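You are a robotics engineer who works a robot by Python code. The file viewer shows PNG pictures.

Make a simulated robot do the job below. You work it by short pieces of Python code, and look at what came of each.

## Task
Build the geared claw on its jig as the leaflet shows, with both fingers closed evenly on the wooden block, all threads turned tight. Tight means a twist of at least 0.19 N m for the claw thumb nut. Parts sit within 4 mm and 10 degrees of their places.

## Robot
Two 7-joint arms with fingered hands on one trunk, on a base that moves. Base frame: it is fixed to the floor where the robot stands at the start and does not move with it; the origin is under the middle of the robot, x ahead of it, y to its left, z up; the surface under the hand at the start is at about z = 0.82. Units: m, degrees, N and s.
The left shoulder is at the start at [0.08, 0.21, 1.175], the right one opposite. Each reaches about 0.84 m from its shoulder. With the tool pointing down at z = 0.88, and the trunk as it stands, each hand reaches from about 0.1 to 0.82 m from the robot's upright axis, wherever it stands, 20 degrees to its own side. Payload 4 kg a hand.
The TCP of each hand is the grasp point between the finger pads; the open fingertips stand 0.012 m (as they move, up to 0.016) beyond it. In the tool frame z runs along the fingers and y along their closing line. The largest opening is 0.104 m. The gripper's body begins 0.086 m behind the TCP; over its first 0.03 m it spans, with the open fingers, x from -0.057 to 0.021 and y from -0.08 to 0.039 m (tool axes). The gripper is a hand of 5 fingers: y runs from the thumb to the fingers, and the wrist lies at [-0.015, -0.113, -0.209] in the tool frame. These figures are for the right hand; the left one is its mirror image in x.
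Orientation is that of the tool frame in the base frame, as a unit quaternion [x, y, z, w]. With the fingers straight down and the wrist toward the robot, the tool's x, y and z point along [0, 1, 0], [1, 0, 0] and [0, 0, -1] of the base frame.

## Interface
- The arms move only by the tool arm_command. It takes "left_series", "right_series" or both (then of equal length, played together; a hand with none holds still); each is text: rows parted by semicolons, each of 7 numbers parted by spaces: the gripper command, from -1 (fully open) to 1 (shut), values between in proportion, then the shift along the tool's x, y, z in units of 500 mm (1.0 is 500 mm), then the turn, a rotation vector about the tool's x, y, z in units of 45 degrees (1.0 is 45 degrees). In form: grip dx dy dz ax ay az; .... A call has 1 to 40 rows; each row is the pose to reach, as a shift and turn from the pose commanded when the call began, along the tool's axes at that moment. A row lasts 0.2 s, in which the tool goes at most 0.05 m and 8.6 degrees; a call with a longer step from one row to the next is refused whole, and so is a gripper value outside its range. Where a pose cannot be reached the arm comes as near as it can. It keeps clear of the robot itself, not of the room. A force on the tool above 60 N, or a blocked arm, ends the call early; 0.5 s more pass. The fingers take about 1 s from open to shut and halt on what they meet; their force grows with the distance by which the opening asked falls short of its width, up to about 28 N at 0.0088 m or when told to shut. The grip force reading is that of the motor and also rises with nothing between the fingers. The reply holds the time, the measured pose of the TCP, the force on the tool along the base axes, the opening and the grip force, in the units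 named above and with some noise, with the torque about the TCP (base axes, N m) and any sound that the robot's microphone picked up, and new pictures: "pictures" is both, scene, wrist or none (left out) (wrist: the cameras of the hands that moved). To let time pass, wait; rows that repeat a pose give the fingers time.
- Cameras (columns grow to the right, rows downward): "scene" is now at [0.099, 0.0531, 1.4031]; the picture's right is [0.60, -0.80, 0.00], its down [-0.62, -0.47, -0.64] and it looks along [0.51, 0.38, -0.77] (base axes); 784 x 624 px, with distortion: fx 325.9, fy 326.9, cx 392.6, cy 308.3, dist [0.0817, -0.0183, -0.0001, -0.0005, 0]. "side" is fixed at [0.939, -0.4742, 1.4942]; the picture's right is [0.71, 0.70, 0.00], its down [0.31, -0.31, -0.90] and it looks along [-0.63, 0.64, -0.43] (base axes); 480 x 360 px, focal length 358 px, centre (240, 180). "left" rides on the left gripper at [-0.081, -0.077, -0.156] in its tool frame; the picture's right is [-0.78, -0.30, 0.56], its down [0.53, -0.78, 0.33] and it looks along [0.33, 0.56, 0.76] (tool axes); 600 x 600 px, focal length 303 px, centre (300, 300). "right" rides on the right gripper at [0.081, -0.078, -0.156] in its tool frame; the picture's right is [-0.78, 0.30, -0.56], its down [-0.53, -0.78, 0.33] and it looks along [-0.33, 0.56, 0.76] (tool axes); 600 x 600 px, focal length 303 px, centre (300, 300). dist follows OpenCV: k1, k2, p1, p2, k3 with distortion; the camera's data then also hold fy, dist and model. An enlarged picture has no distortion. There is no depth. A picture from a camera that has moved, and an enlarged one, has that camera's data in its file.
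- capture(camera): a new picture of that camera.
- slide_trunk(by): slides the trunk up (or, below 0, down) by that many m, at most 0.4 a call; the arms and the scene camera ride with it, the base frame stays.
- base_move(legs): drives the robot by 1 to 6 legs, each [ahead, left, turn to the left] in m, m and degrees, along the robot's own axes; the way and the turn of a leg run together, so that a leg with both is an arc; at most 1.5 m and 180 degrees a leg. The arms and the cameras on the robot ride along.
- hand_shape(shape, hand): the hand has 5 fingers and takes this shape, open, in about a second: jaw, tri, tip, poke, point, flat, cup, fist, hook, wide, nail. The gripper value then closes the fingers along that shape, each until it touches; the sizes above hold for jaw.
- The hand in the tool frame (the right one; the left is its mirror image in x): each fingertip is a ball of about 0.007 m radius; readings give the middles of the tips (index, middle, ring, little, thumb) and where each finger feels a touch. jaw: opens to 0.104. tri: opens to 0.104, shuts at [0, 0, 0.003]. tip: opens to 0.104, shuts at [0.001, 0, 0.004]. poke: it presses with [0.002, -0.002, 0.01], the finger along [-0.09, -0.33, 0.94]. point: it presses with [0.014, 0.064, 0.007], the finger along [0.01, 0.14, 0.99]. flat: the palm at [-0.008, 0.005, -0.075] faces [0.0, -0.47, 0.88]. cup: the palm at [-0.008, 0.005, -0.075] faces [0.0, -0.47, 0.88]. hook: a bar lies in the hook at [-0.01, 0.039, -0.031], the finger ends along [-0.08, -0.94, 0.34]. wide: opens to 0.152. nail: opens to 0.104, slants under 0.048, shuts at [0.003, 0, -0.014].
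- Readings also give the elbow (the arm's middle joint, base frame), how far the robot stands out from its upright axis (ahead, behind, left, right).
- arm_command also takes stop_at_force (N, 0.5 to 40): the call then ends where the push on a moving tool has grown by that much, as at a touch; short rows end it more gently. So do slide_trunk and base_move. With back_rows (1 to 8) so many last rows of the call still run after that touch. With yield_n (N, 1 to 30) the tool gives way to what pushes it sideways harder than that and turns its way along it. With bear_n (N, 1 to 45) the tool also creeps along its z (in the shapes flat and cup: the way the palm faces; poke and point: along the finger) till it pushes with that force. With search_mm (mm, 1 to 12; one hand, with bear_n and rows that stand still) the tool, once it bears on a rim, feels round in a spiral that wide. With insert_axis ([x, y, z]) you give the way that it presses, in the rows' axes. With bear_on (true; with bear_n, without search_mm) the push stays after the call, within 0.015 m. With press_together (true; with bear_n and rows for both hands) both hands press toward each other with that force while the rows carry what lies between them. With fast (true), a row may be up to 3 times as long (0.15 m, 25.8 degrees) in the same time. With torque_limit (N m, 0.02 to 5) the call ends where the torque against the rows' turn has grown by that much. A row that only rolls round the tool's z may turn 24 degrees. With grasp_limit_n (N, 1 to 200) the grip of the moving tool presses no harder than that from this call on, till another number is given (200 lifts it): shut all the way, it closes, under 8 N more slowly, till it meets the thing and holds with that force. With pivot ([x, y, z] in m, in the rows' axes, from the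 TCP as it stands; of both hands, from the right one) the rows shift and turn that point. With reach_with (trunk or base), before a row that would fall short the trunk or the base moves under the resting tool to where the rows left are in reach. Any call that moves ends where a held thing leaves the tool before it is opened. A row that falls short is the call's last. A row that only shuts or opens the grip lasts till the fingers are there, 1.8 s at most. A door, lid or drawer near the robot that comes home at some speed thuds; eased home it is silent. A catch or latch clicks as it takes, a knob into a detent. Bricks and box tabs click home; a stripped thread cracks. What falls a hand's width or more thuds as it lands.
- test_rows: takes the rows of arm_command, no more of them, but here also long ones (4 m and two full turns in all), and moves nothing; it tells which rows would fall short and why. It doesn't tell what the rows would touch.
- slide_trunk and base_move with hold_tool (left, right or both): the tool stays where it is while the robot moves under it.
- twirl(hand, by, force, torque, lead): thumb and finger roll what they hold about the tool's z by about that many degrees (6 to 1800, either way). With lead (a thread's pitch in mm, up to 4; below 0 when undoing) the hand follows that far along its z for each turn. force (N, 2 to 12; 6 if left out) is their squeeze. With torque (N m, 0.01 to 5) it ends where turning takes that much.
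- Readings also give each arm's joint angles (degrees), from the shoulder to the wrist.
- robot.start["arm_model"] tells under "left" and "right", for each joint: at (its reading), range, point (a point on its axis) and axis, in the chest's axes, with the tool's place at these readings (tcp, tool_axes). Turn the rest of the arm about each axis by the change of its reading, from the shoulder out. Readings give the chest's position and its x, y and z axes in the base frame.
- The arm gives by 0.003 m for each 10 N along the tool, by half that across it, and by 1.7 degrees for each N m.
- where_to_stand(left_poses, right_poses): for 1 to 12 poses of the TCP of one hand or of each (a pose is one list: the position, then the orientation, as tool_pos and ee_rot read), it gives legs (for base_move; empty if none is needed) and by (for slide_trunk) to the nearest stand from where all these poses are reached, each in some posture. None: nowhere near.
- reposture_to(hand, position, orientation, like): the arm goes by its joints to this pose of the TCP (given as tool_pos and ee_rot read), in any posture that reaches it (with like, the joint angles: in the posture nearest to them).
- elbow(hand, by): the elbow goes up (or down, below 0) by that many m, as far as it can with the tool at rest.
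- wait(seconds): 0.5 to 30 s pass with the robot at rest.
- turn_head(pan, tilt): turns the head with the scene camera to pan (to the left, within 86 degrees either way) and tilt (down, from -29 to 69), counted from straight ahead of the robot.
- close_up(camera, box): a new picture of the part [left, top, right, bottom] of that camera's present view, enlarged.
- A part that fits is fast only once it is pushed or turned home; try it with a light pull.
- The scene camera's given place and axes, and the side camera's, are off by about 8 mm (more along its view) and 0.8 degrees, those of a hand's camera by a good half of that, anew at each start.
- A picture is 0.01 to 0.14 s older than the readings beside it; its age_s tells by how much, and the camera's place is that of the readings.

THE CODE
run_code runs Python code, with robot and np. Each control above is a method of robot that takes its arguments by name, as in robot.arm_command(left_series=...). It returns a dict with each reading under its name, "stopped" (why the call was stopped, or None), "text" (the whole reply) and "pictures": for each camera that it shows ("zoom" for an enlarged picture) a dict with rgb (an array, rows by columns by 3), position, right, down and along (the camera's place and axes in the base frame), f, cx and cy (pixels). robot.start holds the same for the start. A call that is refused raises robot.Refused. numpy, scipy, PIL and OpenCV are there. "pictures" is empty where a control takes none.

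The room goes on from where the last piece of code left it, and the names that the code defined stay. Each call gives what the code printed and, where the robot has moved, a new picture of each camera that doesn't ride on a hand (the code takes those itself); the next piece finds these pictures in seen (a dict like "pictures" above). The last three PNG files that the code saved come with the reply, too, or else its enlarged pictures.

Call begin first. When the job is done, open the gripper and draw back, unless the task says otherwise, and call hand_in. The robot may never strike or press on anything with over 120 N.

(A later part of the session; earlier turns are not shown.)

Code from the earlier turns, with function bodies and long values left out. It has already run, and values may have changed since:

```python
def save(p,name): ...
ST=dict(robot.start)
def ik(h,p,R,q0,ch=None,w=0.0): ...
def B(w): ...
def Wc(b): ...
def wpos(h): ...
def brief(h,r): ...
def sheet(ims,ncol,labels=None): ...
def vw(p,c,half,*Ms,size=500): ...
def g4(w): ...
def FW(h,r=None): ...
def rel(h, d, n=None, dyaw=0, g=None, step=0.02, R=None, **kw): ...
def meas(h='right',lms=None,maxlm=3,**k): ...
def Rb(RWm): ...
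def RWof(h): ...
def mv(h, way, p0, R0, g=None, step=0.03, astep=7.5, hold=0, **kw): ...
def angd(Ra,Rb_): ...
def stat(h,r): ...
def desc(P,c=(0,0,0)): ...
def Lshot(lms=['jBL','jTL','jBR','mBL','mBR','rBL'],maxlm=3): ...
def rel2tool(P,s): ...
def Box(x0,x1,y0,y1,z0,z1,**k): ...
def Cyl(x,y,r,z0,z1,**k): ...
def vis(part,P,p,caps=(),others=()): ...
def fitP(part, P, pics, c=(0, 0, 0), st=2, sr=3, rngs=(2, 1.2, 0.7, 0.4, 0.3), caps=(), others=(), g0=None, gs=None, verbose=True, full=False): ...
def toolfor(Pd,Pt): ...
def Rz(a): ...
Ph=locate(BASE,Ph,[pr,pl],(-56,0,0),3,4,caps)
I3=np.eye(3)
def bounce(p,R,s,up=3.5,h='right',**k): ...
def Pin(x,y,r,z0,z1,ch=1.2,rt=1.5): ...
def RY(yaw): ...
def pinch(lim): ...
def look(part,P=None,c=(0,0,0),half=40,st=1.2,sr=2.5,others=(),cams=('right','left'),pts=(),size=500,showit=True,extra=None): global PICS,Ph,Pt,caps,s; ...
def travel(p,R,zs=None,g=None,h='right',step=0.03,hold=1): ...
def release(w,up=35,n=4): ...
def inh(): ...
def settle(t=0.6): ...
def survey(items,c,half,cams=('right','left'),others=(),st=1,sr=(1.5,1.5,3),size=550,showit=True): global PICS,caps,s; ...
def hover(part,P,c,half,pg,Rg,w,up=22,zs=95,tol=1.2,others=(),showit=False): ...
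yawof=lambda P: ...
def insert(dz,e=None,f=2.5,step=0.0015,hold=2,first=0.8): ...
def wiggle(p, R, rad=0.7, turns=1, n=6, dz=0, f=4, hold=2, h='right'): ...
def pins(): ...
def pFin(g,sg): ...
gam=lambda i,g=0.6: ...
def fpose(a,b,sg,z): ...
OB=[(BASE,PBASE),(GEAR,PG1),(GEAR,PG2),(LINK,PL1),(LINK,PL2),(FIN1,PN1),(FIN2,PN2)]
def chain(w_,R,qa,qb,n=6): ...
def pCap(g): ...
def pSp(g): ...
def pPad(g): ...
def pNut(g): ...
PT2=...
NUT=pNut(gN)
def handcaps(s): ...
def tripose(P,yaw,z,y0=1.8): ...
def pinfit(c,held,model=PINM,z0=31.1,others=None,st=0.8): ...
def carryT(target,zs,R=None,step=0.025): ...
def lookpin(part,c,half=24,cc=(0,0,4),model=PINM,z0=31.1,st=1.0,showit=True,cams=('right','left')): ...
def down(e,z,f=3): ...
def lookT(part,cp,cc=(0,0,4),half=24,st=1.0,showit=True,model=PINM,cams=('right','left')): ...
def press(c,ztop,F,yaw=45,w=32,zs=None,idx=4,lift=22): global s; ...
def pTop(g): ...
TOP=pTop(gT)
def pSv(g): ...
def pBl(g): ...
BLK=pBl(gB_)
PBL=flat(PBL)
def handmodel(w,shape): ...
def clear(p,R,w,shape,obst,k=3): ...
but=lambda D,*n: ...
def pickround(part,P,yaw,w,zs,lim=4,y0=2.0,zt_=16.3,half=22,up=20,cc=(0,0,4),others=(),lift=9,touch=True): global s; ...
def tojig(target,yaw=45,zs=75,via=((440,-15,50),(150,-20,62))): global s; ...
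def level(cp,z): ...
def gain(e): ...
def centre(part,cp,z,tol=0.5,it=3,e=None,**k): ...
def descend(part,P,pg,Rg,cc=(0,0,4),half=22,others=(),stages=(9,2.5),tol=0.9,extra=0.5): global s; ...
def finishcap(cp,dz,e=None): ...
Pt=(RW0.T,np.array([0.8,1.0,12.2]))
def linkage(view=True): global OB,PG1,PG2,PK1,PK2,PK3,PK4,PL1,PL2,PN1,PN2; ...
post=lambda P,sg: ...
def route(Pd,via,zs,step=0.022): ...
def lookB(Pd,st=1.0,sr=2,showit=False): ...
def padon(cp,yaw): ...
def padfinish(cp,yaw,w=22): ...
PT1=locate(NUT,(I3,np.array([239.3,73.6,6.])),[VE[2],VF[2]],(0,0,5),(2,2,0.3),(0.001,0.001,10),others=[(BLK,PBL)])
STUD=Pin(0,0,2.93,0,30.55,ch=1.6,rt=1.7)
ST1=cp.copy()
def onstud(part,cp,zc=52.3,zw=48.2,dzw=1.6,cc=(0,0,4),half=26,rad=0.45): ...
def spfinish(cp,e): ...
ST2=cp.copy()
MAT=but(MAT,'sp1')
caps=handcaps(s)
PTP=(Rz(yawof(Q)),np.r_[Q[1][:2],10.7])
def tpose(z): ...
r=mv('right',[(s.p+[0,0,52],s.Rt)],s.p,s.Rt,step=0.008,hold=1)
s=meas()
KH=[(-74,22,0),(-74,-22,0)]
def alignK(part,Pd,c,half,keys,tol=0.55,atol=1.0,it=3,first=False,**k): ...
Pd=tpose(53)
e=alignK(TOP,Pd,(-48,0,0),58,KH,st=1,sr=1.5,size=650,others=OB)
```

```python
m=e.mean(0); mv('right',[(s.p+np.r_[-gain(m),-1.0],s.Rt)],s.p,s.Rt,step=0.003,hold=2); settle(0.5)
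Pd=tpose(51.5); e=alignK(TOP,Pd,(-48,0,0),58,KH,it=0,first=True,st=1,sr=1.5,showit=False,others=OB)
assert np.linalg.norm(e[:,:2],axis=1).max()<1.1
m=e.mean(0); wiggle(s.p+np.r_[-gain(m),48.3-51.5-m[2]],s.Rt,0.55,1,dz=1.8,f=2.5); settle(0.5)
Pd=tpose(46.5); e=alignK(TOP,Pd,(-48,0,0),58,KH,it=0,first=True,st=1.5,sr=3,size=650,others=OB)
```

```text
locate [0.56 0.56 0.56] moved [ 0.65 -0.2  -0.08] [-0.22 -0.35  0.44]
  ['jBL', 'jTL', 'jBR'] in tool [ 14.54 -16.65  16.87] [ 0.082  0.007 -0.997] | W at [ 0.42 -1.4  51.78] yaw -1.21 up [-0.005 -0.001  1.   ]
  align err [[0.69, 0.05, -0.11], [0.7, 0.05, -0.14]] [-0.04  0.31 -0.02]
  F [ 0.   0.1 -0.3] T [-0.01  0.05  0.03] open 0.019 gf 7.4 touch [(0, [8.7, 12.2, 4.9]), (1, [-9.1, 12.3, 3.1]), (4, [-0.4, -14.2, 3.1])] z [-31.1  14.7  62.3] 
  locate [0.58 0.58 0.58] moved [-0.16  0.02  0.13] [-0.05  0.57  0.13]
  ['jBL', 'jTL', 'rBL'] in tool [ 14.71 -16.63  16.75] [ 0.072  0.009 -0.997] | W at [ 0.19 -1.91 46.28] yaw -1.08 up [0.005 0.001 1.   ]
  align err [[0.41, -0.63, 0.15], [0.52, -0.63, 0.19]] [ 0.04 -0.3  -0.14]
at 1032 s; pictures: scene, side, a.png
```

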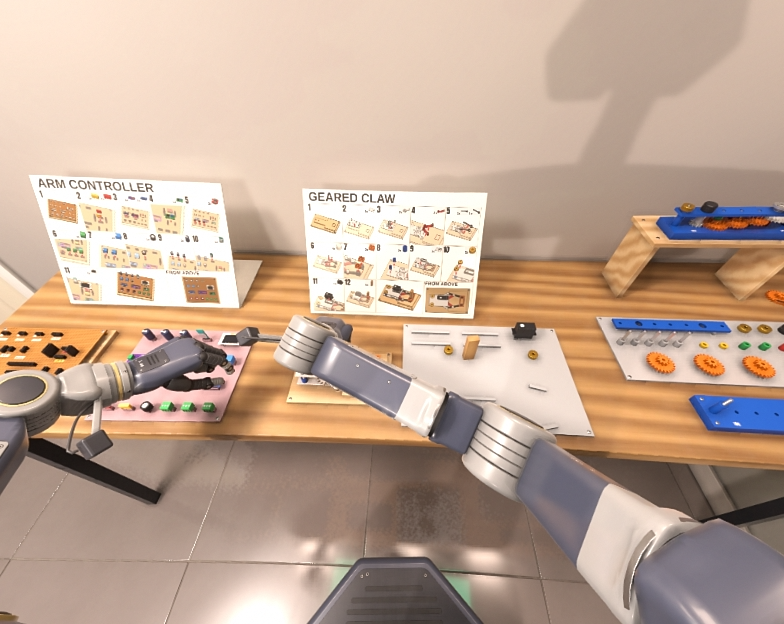

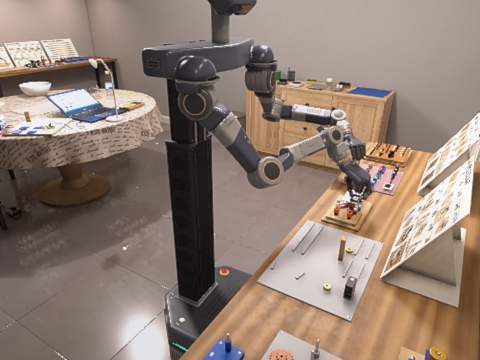

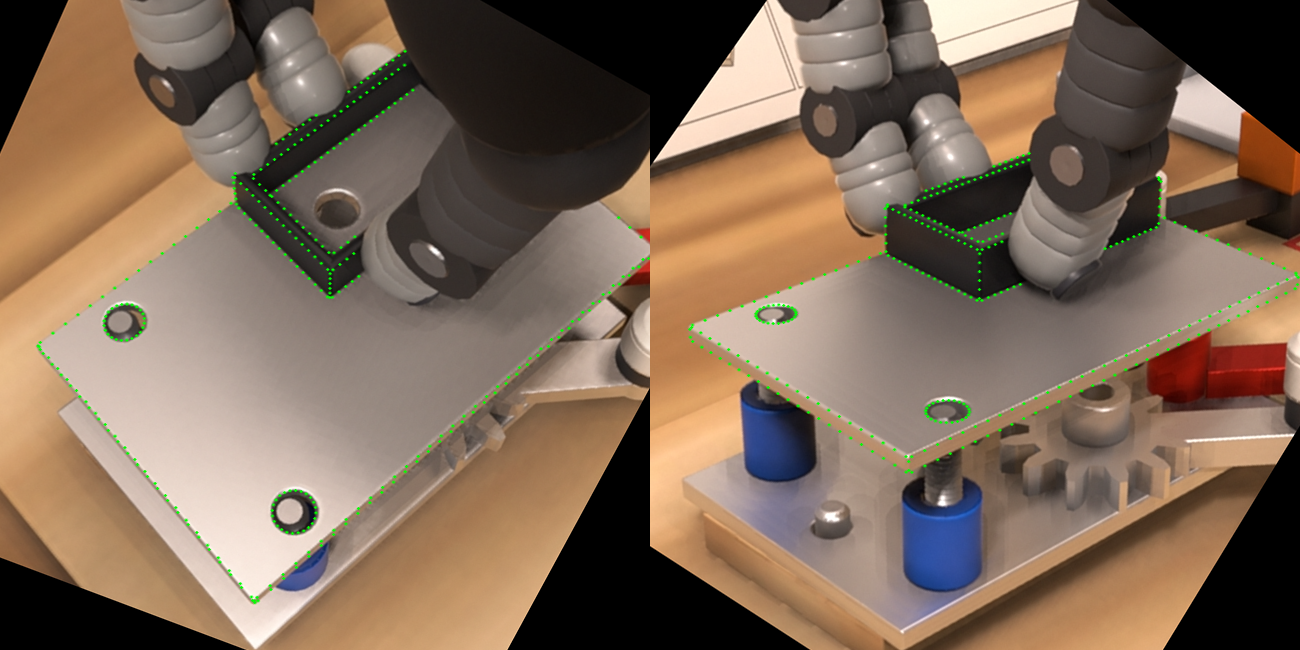

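```python
m=e.mean(0); insert(6.5,np.array([np.r_[gain(m),0]]),f=3,step=0.0015); settle(0.5)
Pd=tpose(40); e=alignK(TOP,Pd,(-48,0,0),58,KH,it=0,first=True,st=1.5,sr=3,showit=False,others=OB)
assert np.abs(angd(Pd[0],Ph[0])).max()<2.5
m=e.mean(0); insert(40+m[2]-33.2,np.array([np.r_[gain(m),0]]),f=3,step=0.0012); r=settle(0.5); stat('right',r)
Pd=tpose(33.6); e=alignK(TOP,Pd,(-48,0,0),58,KH,it=0,first=True,st=1.5,sr=3,size=650,others=OB)
```

```text
F [ 0.3  0.1 -0.4] T [-0.01 -0.04 -0.01] open 0.019 gf 6.9 touch [(0, [9.4, 11.6, 4.7]), (1, [-9.6, 12.3, 2.4]), (4, [-0.4, -13.9, 2.7])] z [-32.1  16.1  56.5] 
  locate [0.54 0.54 0.54] moved [-0.47 -0.07  0.47] [0.11 1.68 0.13]
  ['jBL', 'jTL', 'rBL'] in tool [ 15.21 -16.72  16.32] [ 0.042  0.008 -0.999] | W at [-1.06 -1.47 39.46] yaw -0.95 up [ 0.034 -0.002  0.999]
  align err [[-0.85, -0.36, 1.99], [-0.64, -0.36, 1.93]] [-0.12 -1.93 -0.27]
STOPPED: stopped in row 10 (right hand): the force on the tool changed by as much as was asked; the commanded pose now lies on the row's line, as far along as the tool got
  F [ 0.   0.1 -0.6] T [ 0.01 -0.06 -0.02] open 0.0193 gf 7.4 touch [(0, [8.9, 12.0, 4.0]), (1, [-8.9, 12.2, 4.1]), (4, [0.7, -13.7, 3.7])] z [-31.8  16.5  48.8] stopped in row 10 (right hand): the force on the tool changed by as much as was asked; the commanded pose now lies on the row's line, as far along as the tool got
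  F [ 0.3 -0.1  0.1] T [-0.05 -0.02  0.03] open 0.0195 gf 6.6 touch [(0, [9.1, 12.3, 4.5]), (1, [-8.7, 11.8, 4.5]), (4, [0.6, -13.5, 2.4])] z [-31.8  16.5  48.8] 
  locate [0.57 0.57 0.57] moved [-0.1   0.31 -0.44] [ 0.65 -2.   -0.76]
  ['jBL', 'jTL', 'rBL'] in tool [ 15.29 -16.42  16.76] [ 0.077 -0.005 -0.997] | W at [-0.5  -1.44 33.83] yaw -1.70 up [-0.    -0.011  1.   ]
  align err [[-0.02, 0.63, 0.48], [-0.39, 0.65, -0.01]] [-0.64  0.02  0.48]
at 1037 s; pictures: scene, side, a.png
```

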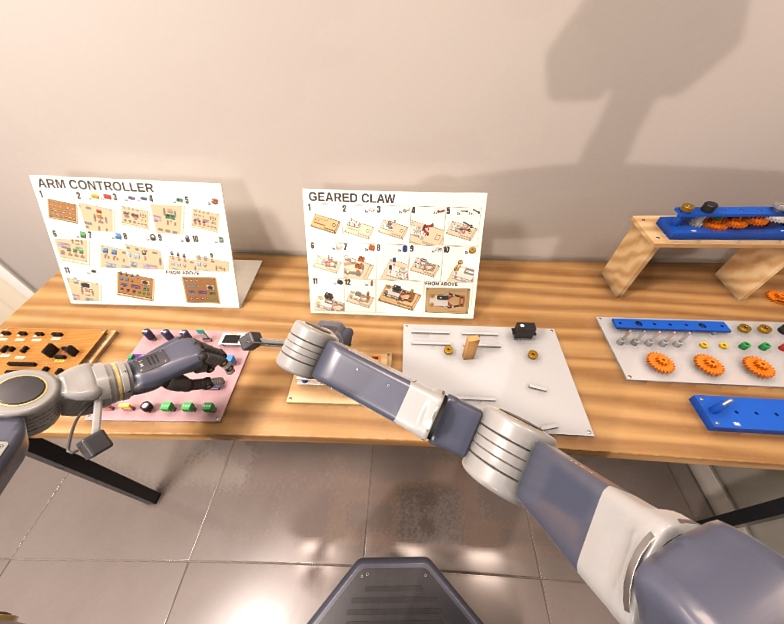

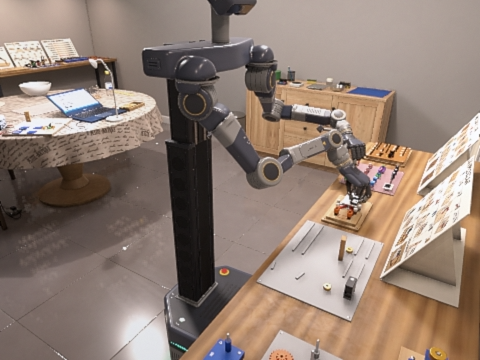

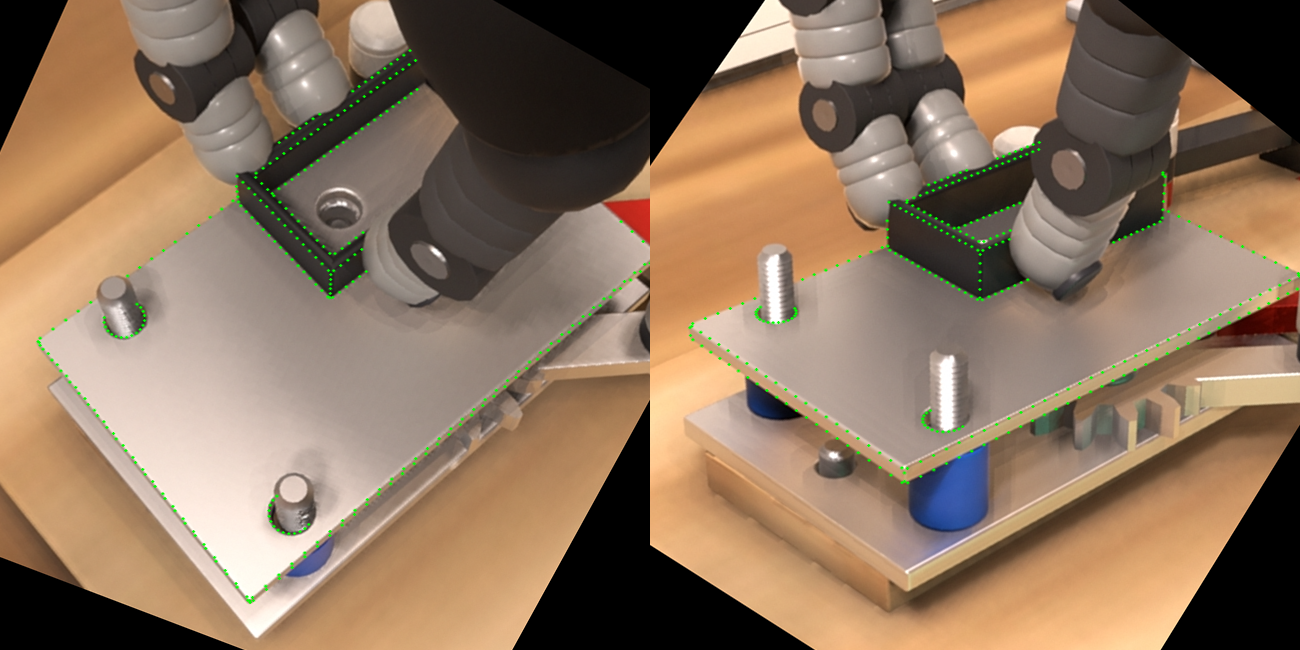

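```python
release(32,up=40); travel([10,45,100],RY(10),zs=90); settle(0.6)
PTOP,=survey([(TOP,(Rz(yawof(Ph)),np.r_[Ph[1][:2],33.7]),(-40,0,3))],(-38,0,36),62,others=OB,st=1,sr=1.5,size=750); OB.append((TOP,PTOP))
for c_ in (ST1,ST2):
    Q=fitP(Pin(0,0,2.93,17.6,30.55,ch=1.6,rt=1.7),(I3,c_),PICS,(0,0,25),(0.6,0.6,0.1),0,(1,0.6,0.4,0.3),caps,[],full=True); print(Q[0][1].round(2)); c_[:2]=Q[0][1][:2]
```

```text
F [-0.1 -0.1 -0.2] T [-0.01 -0.01 -0.01] open 0.0304 gf 0.1 touch [] z [-31.8  16.6  48.9] 
right t=1042 W [  7.9  46.2 100.1] yaw 10.0 z [-0.001  0.004 -1.   ] F [-0.4 -0.8  0. ] T [ 0.    0.   -0.01] open 0.0304 gf 0.1 | stop: None
  locate [0.55 0.55 0.55] moved [ 0.2   0.08 -0.01] [ 0.55  0.03 -0.02]
    at [-0.31 -1.35 33.66] yaw -1.72 up [ 0.   -0.01  1.  ]
  fitP [-0.13 -0.02 -0.02  0.    0.    0.  ]  score [0.5  0.68] [34, 34]
[-73.92  22.07  19.08]
  fitP [ 0.04 -0.08 -0.02  0.    0.    0.  ]  score [0.57 0.47] [33, 34]
[-74.69 -21.95  19.06]
at 1042 s; pictures: scene, side, a.png
```

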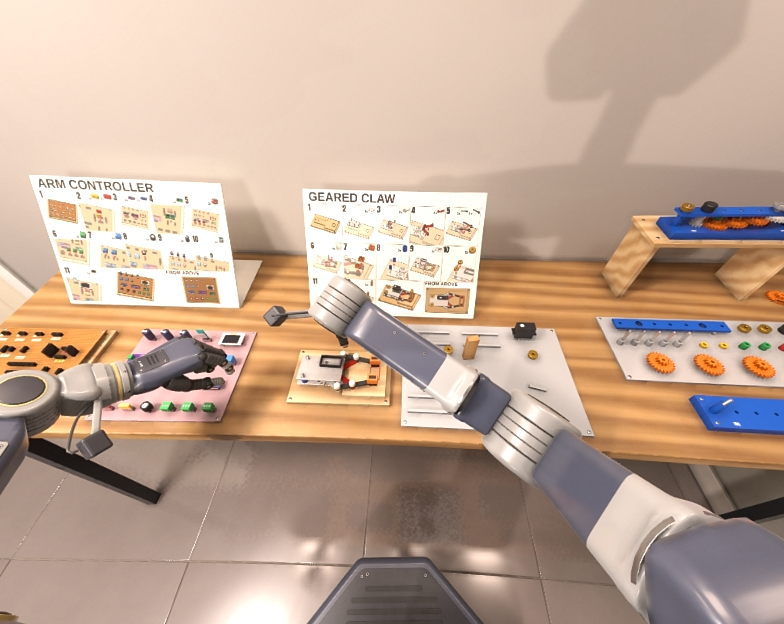

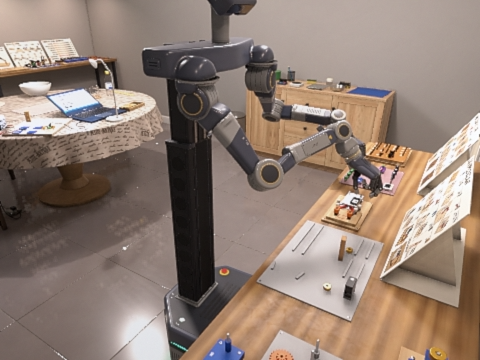

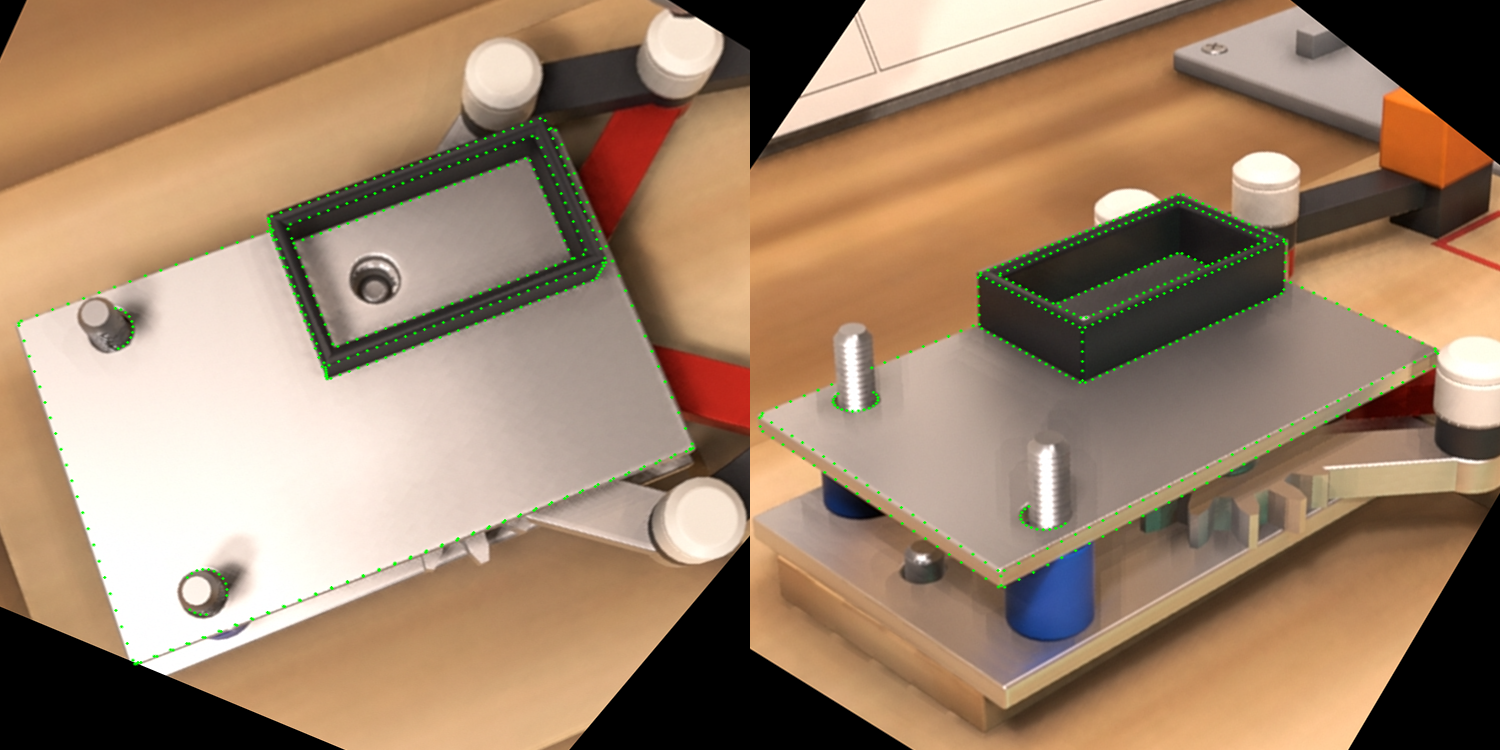

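```python
MAT=but(MAT,'top')
r=mv('left',[(wpos('left')+[-60,-35,10],RWof('left'))],wpos('left'),RWof('left'),step=0.015,hold=1); brief('left',r); print(ST['left_joint angles'])
MAT['rail']=([Box(153,246,89,95,0,10.3),Box(153,246,126,132,0,10.3),Box(272,366,93,99,0,10.4),Box(272,366,124,130,0,10.4)],(I3,np.zeros(3)))
for yw in range(-30,121,15): print(yw,clear(*tripose(PT2,yw,17.0,1.0),28,'tri',but(MAT,'nut2'),2),clear(*tripose(PT1,yw,17.0,1.0),28,'tri',but(MAT,'nut1'),2))
for c_ in (ST1,ST2):
    for yw in (-30,0,60,120,135):
        q,e_,mg=ik('right',B(np.r_[c_[:2],62]),Rb(RY(yw)),np.array(ST['right_joint angles']),w=0.3); print(yw,q.round(0),'%.2f %.0f'%(e_,mg))
```

```text
left t=1045 W [-262.8  -89.2  104. ] yaw -44.7 z [ 0.301  0.299 -0.906] F [-0.4 -0.1  0.5] T [-0.02  0.    0.  ] open 0.0111 gf 0.0 | stop: None
[-80.3, -54.1, 92.7, 80.4, 115.4, -68.0, -81.8]
-30 [('servo', -0.3), ('rail', 41.1)] [('block', -13.8), ('rail', -5.1)]
-15 [('servo', -1.8), ('rail', 44.6)] [('block', -11.2), ('rail', -5.1)]
0 [('servo', -0.8), ('rail', 44.6)] [('rail', -5.1), ('block', -3.5)]
15 [('servo', -1.8), ('rail', 36.5)] [('rail', -5.1), ('block', 2.8)]
30 [('servo', -1.6), ('rail', 30.0)] [('block', -6.2), ('rail', -5.1)]
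45 [('servo', -3.6), ('rail', 24.9)] [('block', -13.0), ('rail', -5.1)]
60 [('servo', -3.0), ('rail', 21.9)] [('block', -19.9), ('rail', -5.1)]
75 [('servo', 0.3), ('rail', 21.1)] [('block', -22.1), ('rail', -5.0)]
90 [('servo', 3.8), ('rail', 21.8)] [('block', -12.3), ('rail', -0.1)]
105 [('servo', 3.8), ('rail', 21.1)] [('block', -2.1), ('rail', 4.6)]
120 [('servo', 3.9), ('rail', 23.8)] [('rail', 1.7), ('block', 7.7)]
-30 [-48.  65. -20.  20. -19. -84.  92.] 0.00 18
0 [-28.  58. -57.  47.  10. -77.  74.] 0.00 38
60 [-15.  53. -50.  53.  41. -56.  -5.] 0.00 51
120 [-30.  74. -40.   2.  78. -74. -96.] 9.72 0
135 [ -30.   75.  -60.    2.   96.  -78. -108.] 26.30 0
-30 [-46.  59. -34.  34.  -8. -93.  97.] 0.00 22
0 [-29.  54. -56.  56.   6. -83.  77.] 0.00 32
60 [-13.  48. -53.  64.  36. -60.   3.] 0.00 55
120 [-24.  67. -50.  22.  82. -75. -84.] 0.00 20
135 [ -33.   74.  -35.    2.   71.  -82. -105.] 6.00 0
at 1045 s; pictures: scene, side
```

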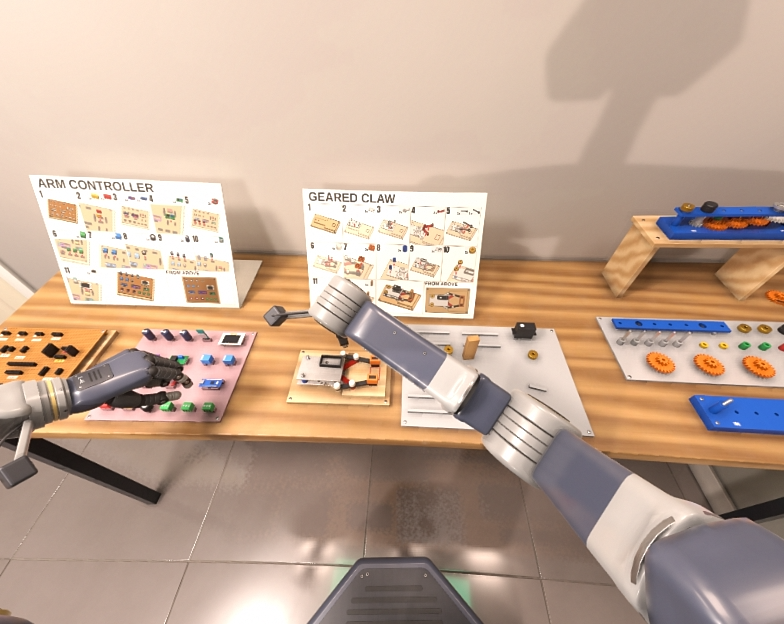

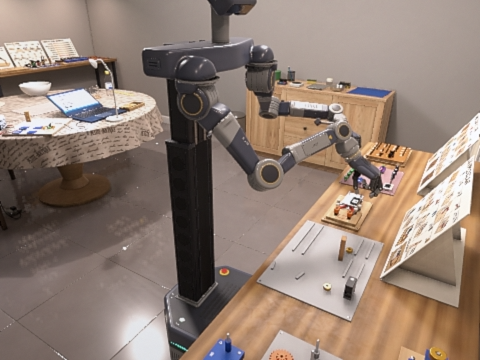

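```python
PT2=(PT2[0],np.r_[PT2[1][:2],6.0]); pg,Rg=tripose(PT2,92,17.6,1.0)
travel([400,20,95],RY(60),zs=105,g=g4(30))
s=hover(NUT,PT2,(0,0,5),26,pg,Rg,30,up=34,zs=70,tol=1.5); assert s.score>0.4; print(ST['right_joint angles'])
descend(NUT,PT2,pg,Rg,cc=(0,0,5),half=26,stages=(14,4),extra=0,tol=1.5)
pinch(6)
r=rel('right',[0,-3,14],step=0.003,hold=1); stat('right',r); settle(0.5)
look(NUT,(PT2[0],PT2[1]+[0,-3,14]),(0,0,5),28,st=1.5,sr=(3,3,5),size=550,cams=('right',))
```

```text
right t=1049 W [400.2  19.9  93.5] yaw 59.9 z [ 0.  0. -1.] F [-0.9  0.6 -0.3] T [ 0.04  0.   -0.01] open 0.0292 gf 0.0 | stop: None
right t=1052 W [431.8  70.9  52.7] yaw 91.7 z [ 0.006  0.003 -1.   ] F [ 0.3 -1.  -0.5] T [ 0.01 -0.03  0.02] open 0.0292 gf 0.0 | stop: None
  measP ['mTR', 'mBL', 'mTL'] part seen off by [-0.02  0.06  0.05] score 0.80
  hover err [-1.01  0.1  -0.22] [-0.21  0.43  0.19]
[37.6, 58.3, -41.0, 36.2, 69.7, -95.7, -102.7]
  measP ['mTR', 'mBL', 'mTL'] part seen off by [0.02 0.15 0.09] score 0.82
   at [-1.53 -0.87 14.23]
  measP ['mTR', 'mBL', 'mTL'] part seen off by [0.04 0.18 0.09] score 0.85
   at [ 0.41 -0.7  13.23]
  measP ['mTR', 'mBL', 'mTL'] part seen off by [0.06 0.19 0.11] score 0.89
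   at [-0.17 -0.56  4.05]
  F [ 0.1  0.3 -0.1] T [0.   0.01 0.01] open 0.0292 gf 0.0 touch [] z [430.   72.1  18.6] 
  measP ['mTR', 'mBL', 'mTL'] part seen off by [-0.07  0.07  0.15] score 0.87
   at [-0.49  0.51  0.3 ]
  F [0.  0.3 0. ] T [ 0.    0.01 -0.01] open 0.0123 gf 5.9 touch [(0, [6.2, 7.5, 3.9]), (1, [-6.0, 9.2, 4.2]), (4, [-1.7, -9.7, 3.3])] z [430.1  72.   18.5] 
  F [ 0.4 -1.  -0.6] T [-0.01 -0.02  0.02] open 0.0129 gf 6.0 touch [(0, [6.0, 6.9, 3.7]), (1, [-7.4, 8.8, 4.0]), (4, [-2.0, -9.6, 3.1])] z [429.7  66.2  30.7] 
  locate [0.82 0.82 0.81] moved [-0.15  2.   -1.67] [1.01 0.78 3.95]
  ['mTR', 'mBL', 'mTL'] in tool [-1.43  0.91  8.44] [ 0.016 -0.014 -1.   ] | W at [429.3   68.58  18.34] yaw -6.35 up [ 0.014 -0.017  1.   ]
at 1065 s; pictures: scene, side, a.png
```

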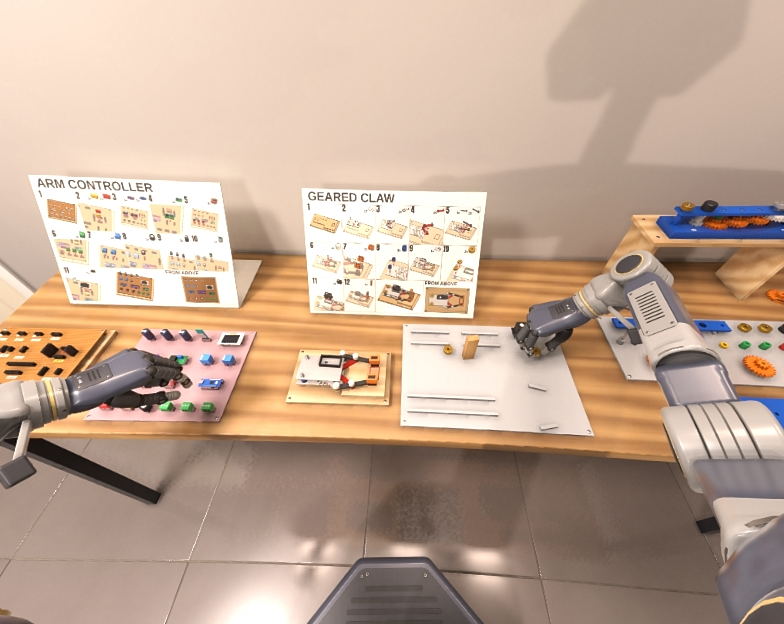

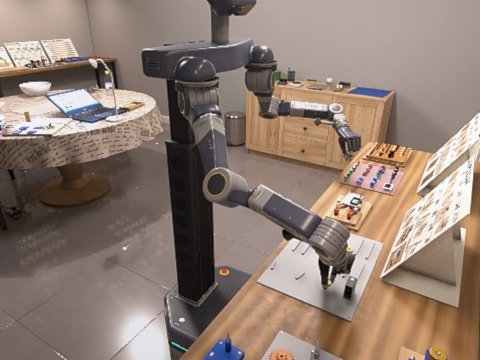

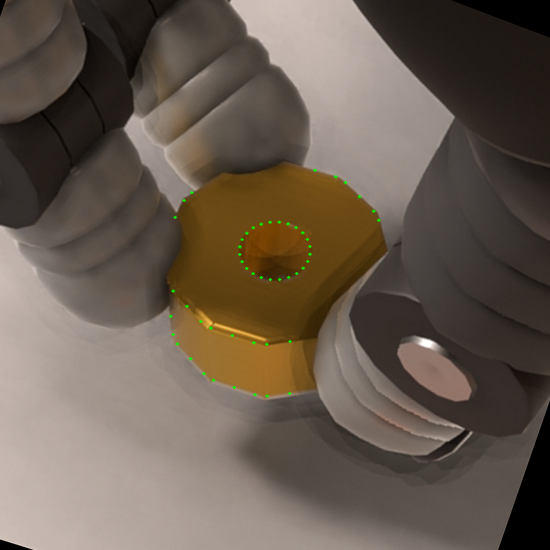

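```python
import inspect
s=meas(); print(s.p,s.yaw)
tojig(np.r_[ST1[:2],58],yaw=92,zs=90,via=((410,30,58),(340,-10,65),(170,-15,88)))
print(ST['right_joint angles'])
e=lookT(NUT,ST1,cc=(0,0,4),half=34,model=STUD)
print(ST1,ST2)
```

```text
[430.3284  67.0953  31.7702] 92.08195392169216
  F [-0.4  0.2 -1.3] T [ 0.01 -0.02  0.  ] open 0.012 gf 6.6 touch [(0, [6.1, 8.3, 4.0]), (1, [-6.7, 8.7, 3.4]), (4, [-1.3, -9.8, 3.0])] z [-71.7  24.1  89.3] 
  F [ 0.2 -0.4 -0.9] T [-0.01  0.    0.02] open 0.0119 gf 6.3 touch [(0, [5.7, 8.5, 4.0]), (1, [-6.8, 10.0, 4.3]), (4, [-1.2, -8.5, 3.2])] z [-72.4  23.3  71.8] 
[-17.8, 61.0, -44.1, 36.4, 66.5, -64.6, -53.5]
  locate [0.71 0.68 0.68] moved [ 0.45 -0.6   2.  ] [-0.01 -0.87  0.  ]
  ['jBL'] in tool [-0.82  0.49  7.45] [ 0.015  0.001 -1.   ] | W at [-72.91  24.08  60.32] yaw -6.64 up [-0.002 -0.012  1.   ]
  part - pin [ 1.02  2.   41.21]
[-73.9241  22.0747  19.1059] [-74.6879 -21.9481  19.083 ]
at 1074 s; pictures: scene, side, a.png
```

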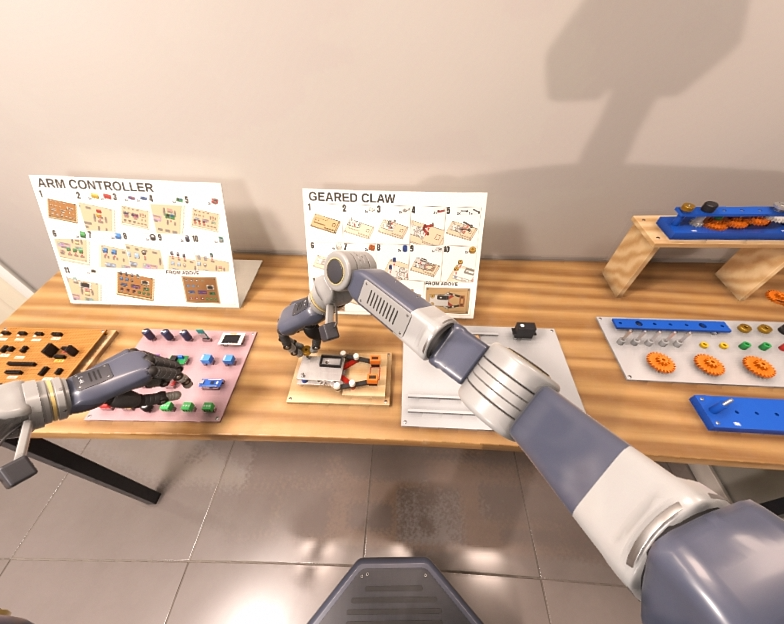

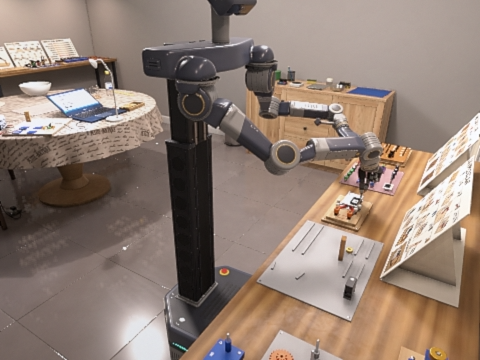

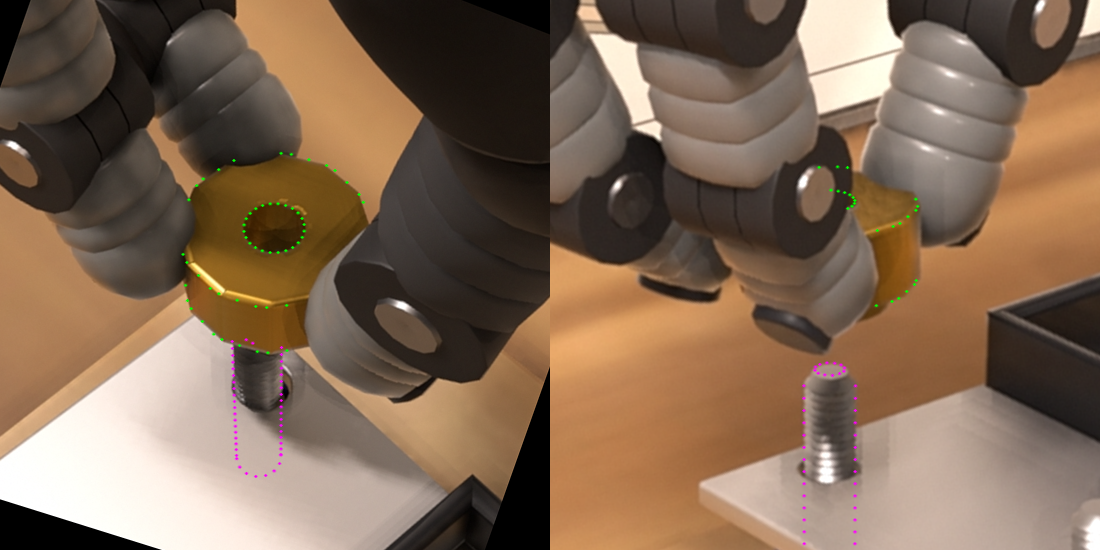

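```python
level(ST1,53.0)
e=centre(NUT,ST1,52.0,it=3,showit=True,cc=(0,0,4),half=26,model=STUD)
print(ST['right_fingertips'],ST['right_opening'])
```

```text
locate [0.7  0.7  0.69] moved [ 0.22 -0.21  0.19] [-1.22 -2.65 -0.02]
  ['jBL'] in tool [-0.6   0.28  7.27] [-0.007  0.046 -0.999] | W at [-74.02  20.95  53.06] yaw -6.76 up [-0.047  0.018  0.999]
  part - pin [-0.09 -1.13 33.96]
  locate [0.71 0.71 0.71] moved [0.02 0.   0.01] [ 0.4  -0.04 -0.  ]
  ['jBL'] in tool [-0.6   0.25  7.26] [-0.001  0.047 -0.999] | W at [-74.21  21.22  52.18] yaw -6.75 up [-0.049  0.011  0.999]
  part - pin [-0.28 -0.85 33.07]
  locate [0.63 0.62 0.61] moved [ 0.98 -0.33  1.05] [-1.19  0.27  0.  ]
  ['jBL'] in tool [-0.22 -0.72  6.21] [-0.021  0.042 -0.999] | W at [-73.15  21.94  51.57] yaw -6.59 up [-0.044  0.031  0.999]
  part - pin [ 0.77 -0.13 32.47]
  locate [0.63 0.63 0.5 ] moved [-1.12  1.14 -2.09] [ 2.39  1.5  -0.01]
  ['jBL'] in tool [-1.42  0.37  8.29] [ 0.021  0.017 -1.   ] | W at [-73.16  24.01  52.99] yaw -6.75 up [-0.017 -0.011  1.   ]
  part - pin [ 0.76  1.93 33.88]
[[0.0091, 0.0117, 0.0044], [-0.0091, 0.0129, 0.0031], [-0.0251, -0.0034, -0.0645], [-0.0373, -0.0053, -0.0711], [-0.0011, -0.0147, 0.003]] 0.0137
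at 1080 s; pictures: scene, side, a.png
```

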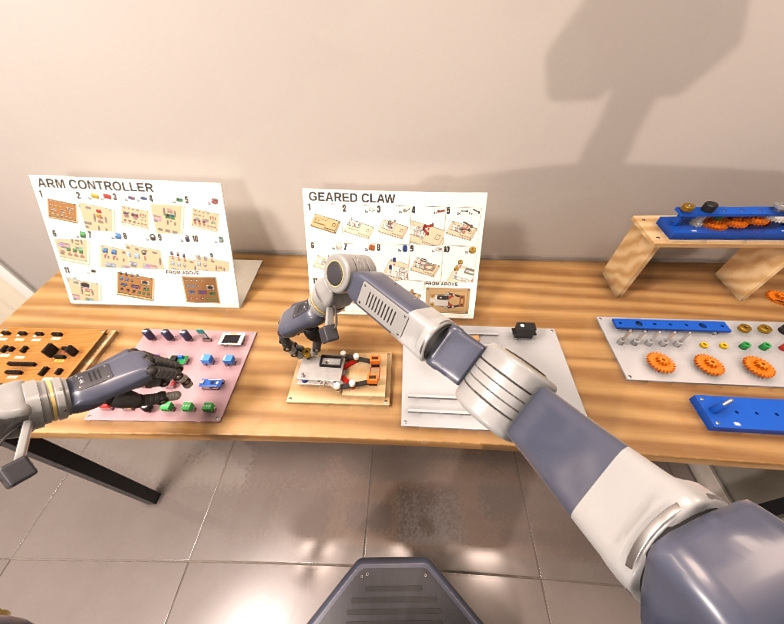

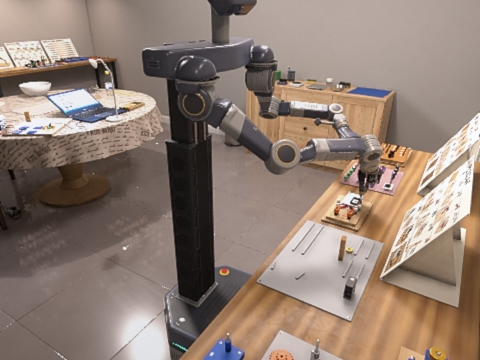

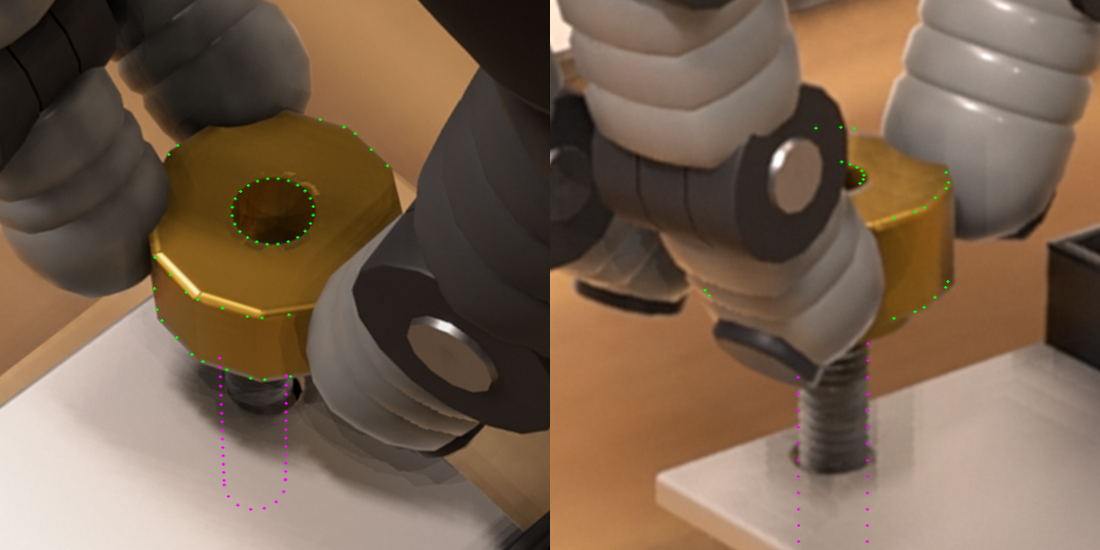

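```python
L=Lshot(); print(Wc(L.t))
Rz_=Rz(30-s.yaw)@s.Rt
c=Ph[1].copy(); p=np.r_[ST1[:2],58]-Rz_@Pt[1]
r=mv('right',[(s.p+[0,0,5],s.Rt),(p,Rz_)],s.p,s.Rt,step=0.004,hold=1); settle(0.6)
e=lookT(NUT,ST1,cc=(0,0,4),half=26,model=STUD,st=1.5)
print(Pt)
```

```text
[-302.6042 -242.5257  210.1389]
  locate [0.74 0.73 0.73] moved [ 0.23 -0.9   0.79] [-1.17  0.73 -0.  ]
  ['jBL', 'jTL', 'rBL'] in tool [-1.16 -0.52  7.5 ] [ 0.     0.028 -1.   ] | W at [-74.91  20.85  57.61] yaw -68.21 up [0.   0.03 1.  ]
  part - pin [-0.99 -1.22 38.5 ]
(array([[ 0.1474, -0.9891,  0.0001],
       [-0.9887, -0.1474,  0.0282],
       [-0.0279, -0.0043, -0.9996]]), array([-1.1557, -0.6286, 11.4973]))
at 1084 s; pictures: scene, side, a.png
```

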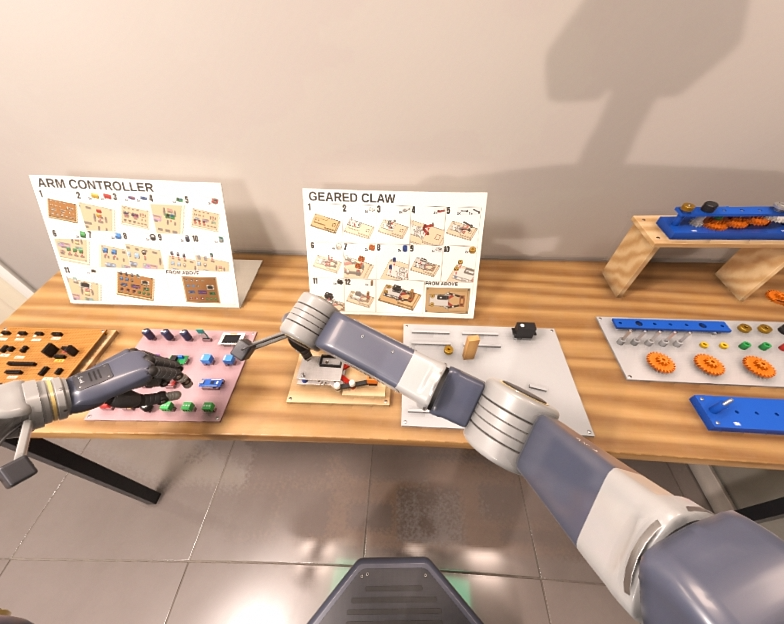

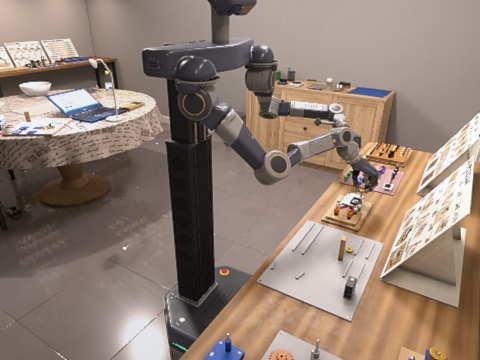

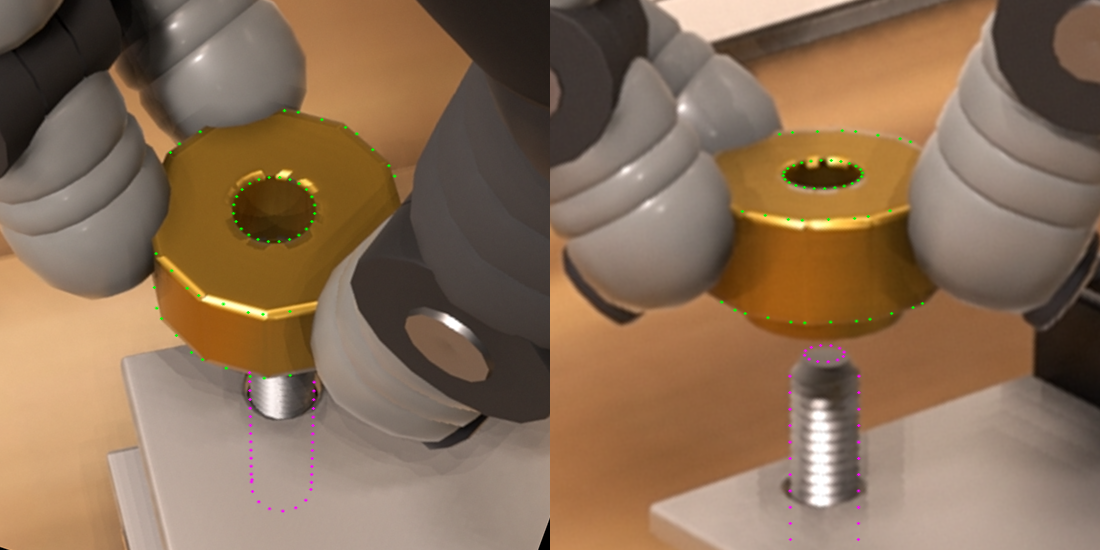

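```python
print(NUT); print(STUD)
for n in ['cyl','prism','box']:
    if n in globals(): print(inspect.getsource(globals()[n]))
```

```text
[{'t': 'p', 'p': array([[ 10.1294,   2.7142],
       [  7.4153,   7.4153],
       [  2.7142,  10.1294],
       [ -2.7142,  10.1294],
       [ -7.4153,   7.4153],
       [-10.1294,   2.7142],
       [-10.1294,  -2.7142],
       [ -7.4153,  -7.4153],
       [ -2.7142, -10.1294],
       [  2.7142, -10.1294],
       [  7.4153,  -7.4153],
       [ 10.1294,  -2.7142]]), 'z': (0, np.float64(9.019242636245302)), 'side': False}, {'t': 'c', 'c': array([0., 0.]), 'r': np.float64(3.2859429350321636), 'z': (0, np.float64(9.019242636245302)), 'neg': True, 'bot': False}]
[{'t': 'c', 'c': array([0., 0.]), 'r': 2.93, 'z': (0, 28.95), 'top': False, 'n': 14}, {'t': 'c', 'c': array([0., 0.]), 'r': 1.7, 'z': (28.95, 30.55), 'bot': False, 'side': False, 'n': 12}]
at 1084 s; pictures: none, as the robot has not moved
```

```python
NUT0=NUT
def gnut(g): return NUT0+[dict(t='c',c=np.zeros(2),r=g[0],z=(-g[1],0),top=False,side=False,n=40)]
Q,g_,sc=fitP(gnut,Ph,PICS,(0,0,4),0.5,(1,1,0.001),(1.2,0.8,0.5,0.35),caps,OB,g0=[7.2,2.8],gs=0.8,full=True)
print(desc(Q),g_,sc)
save(sheet([vw(p_,Q[1],20,vis(gnut(g_),Q,p_,caps,OB),vis(STUD,(I3,ST1),p_,caps,[(NUT0,Q)]),size=550) for p_ in PICS],2),'a.png')
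```

```text
fitP [-0.02  0.06 -0.04 -0.01  0.23  0.  ] [6.78 2.95] score [0.75 0.77] [53, 72]
at [-74.95  20.91  57.57] yaw -68.20 up [0.004 0.031 1.   ] [6.7823 2.9463] 0.762471197415417
at 1084 s; pictures: a.png
```

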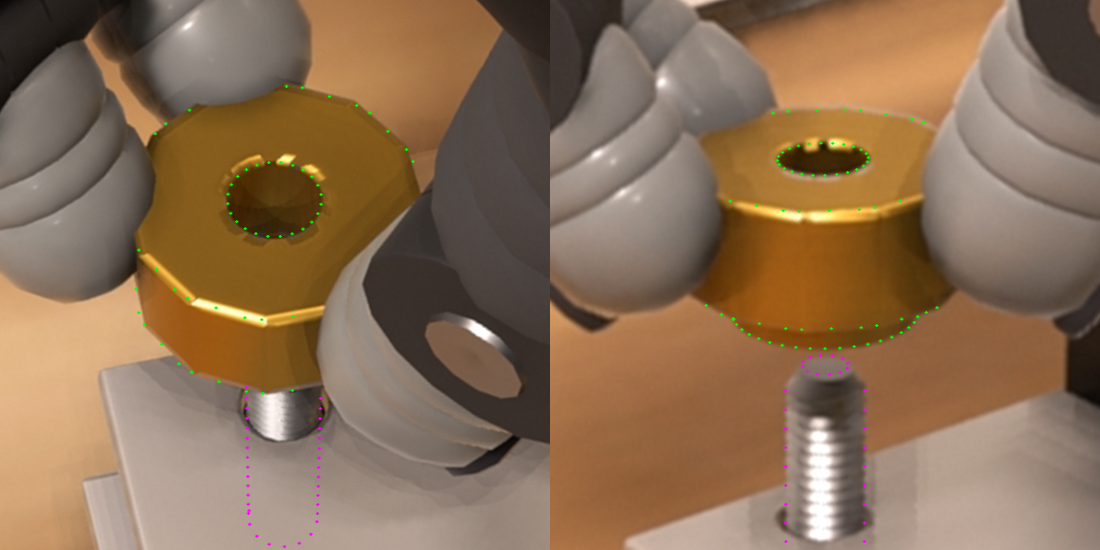

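```python
NUT=gnut(g_); Ph=Q; Pt=rel2tool(Ph,s)
level(ST1,55.0)
e=centre(NUT,ST1,54.3,it=3,showit=True,cc=(0,0,4),half=24,model=STUD)
print(ST['right_fingertips'],ST['right_opening'])
```

```text
locate [0.75 0.74 0.74] moved [-0.28  0.08  0.23] [-0.82  0.75  0.  ]
  ['jBL', 'jTL', 'rBL'] in tool [-0.97 -0.24  7.32] [-0.022  0.032 -0.999] | W at [-73.7   21.41  55.42] yaw -68.20 up [0.008 0.013 1.   ]
  part - pin [ 0.22 -0.67 36.31]
  locate [0.74 0.74 0.73] moved [-0.04 -0.05  0.04] [ 0.24  0.07 -0.  ]
  ['jBL', 'jTL', 'rBL'] in tool [-0.92 -0.26  7.27] [-0.021  0.028 -0.999] | W at [-73.85  22.44  54.53] yaw -68.21 up [0.009 0.009 1.   ]
  part - pin [ 0.07  0.36 35.42]
[[0.0081, 0.0124, 0.004], [-0.0092, 0.0137, 0.0038], [-0.0251, -0.0034, -0.0645], [-0.0373, -0.0053, -0.0711], [0.0001, -0.0151, 0.0031]] 0.0131
at 1086 s; pictures: scene, side, a.png
```

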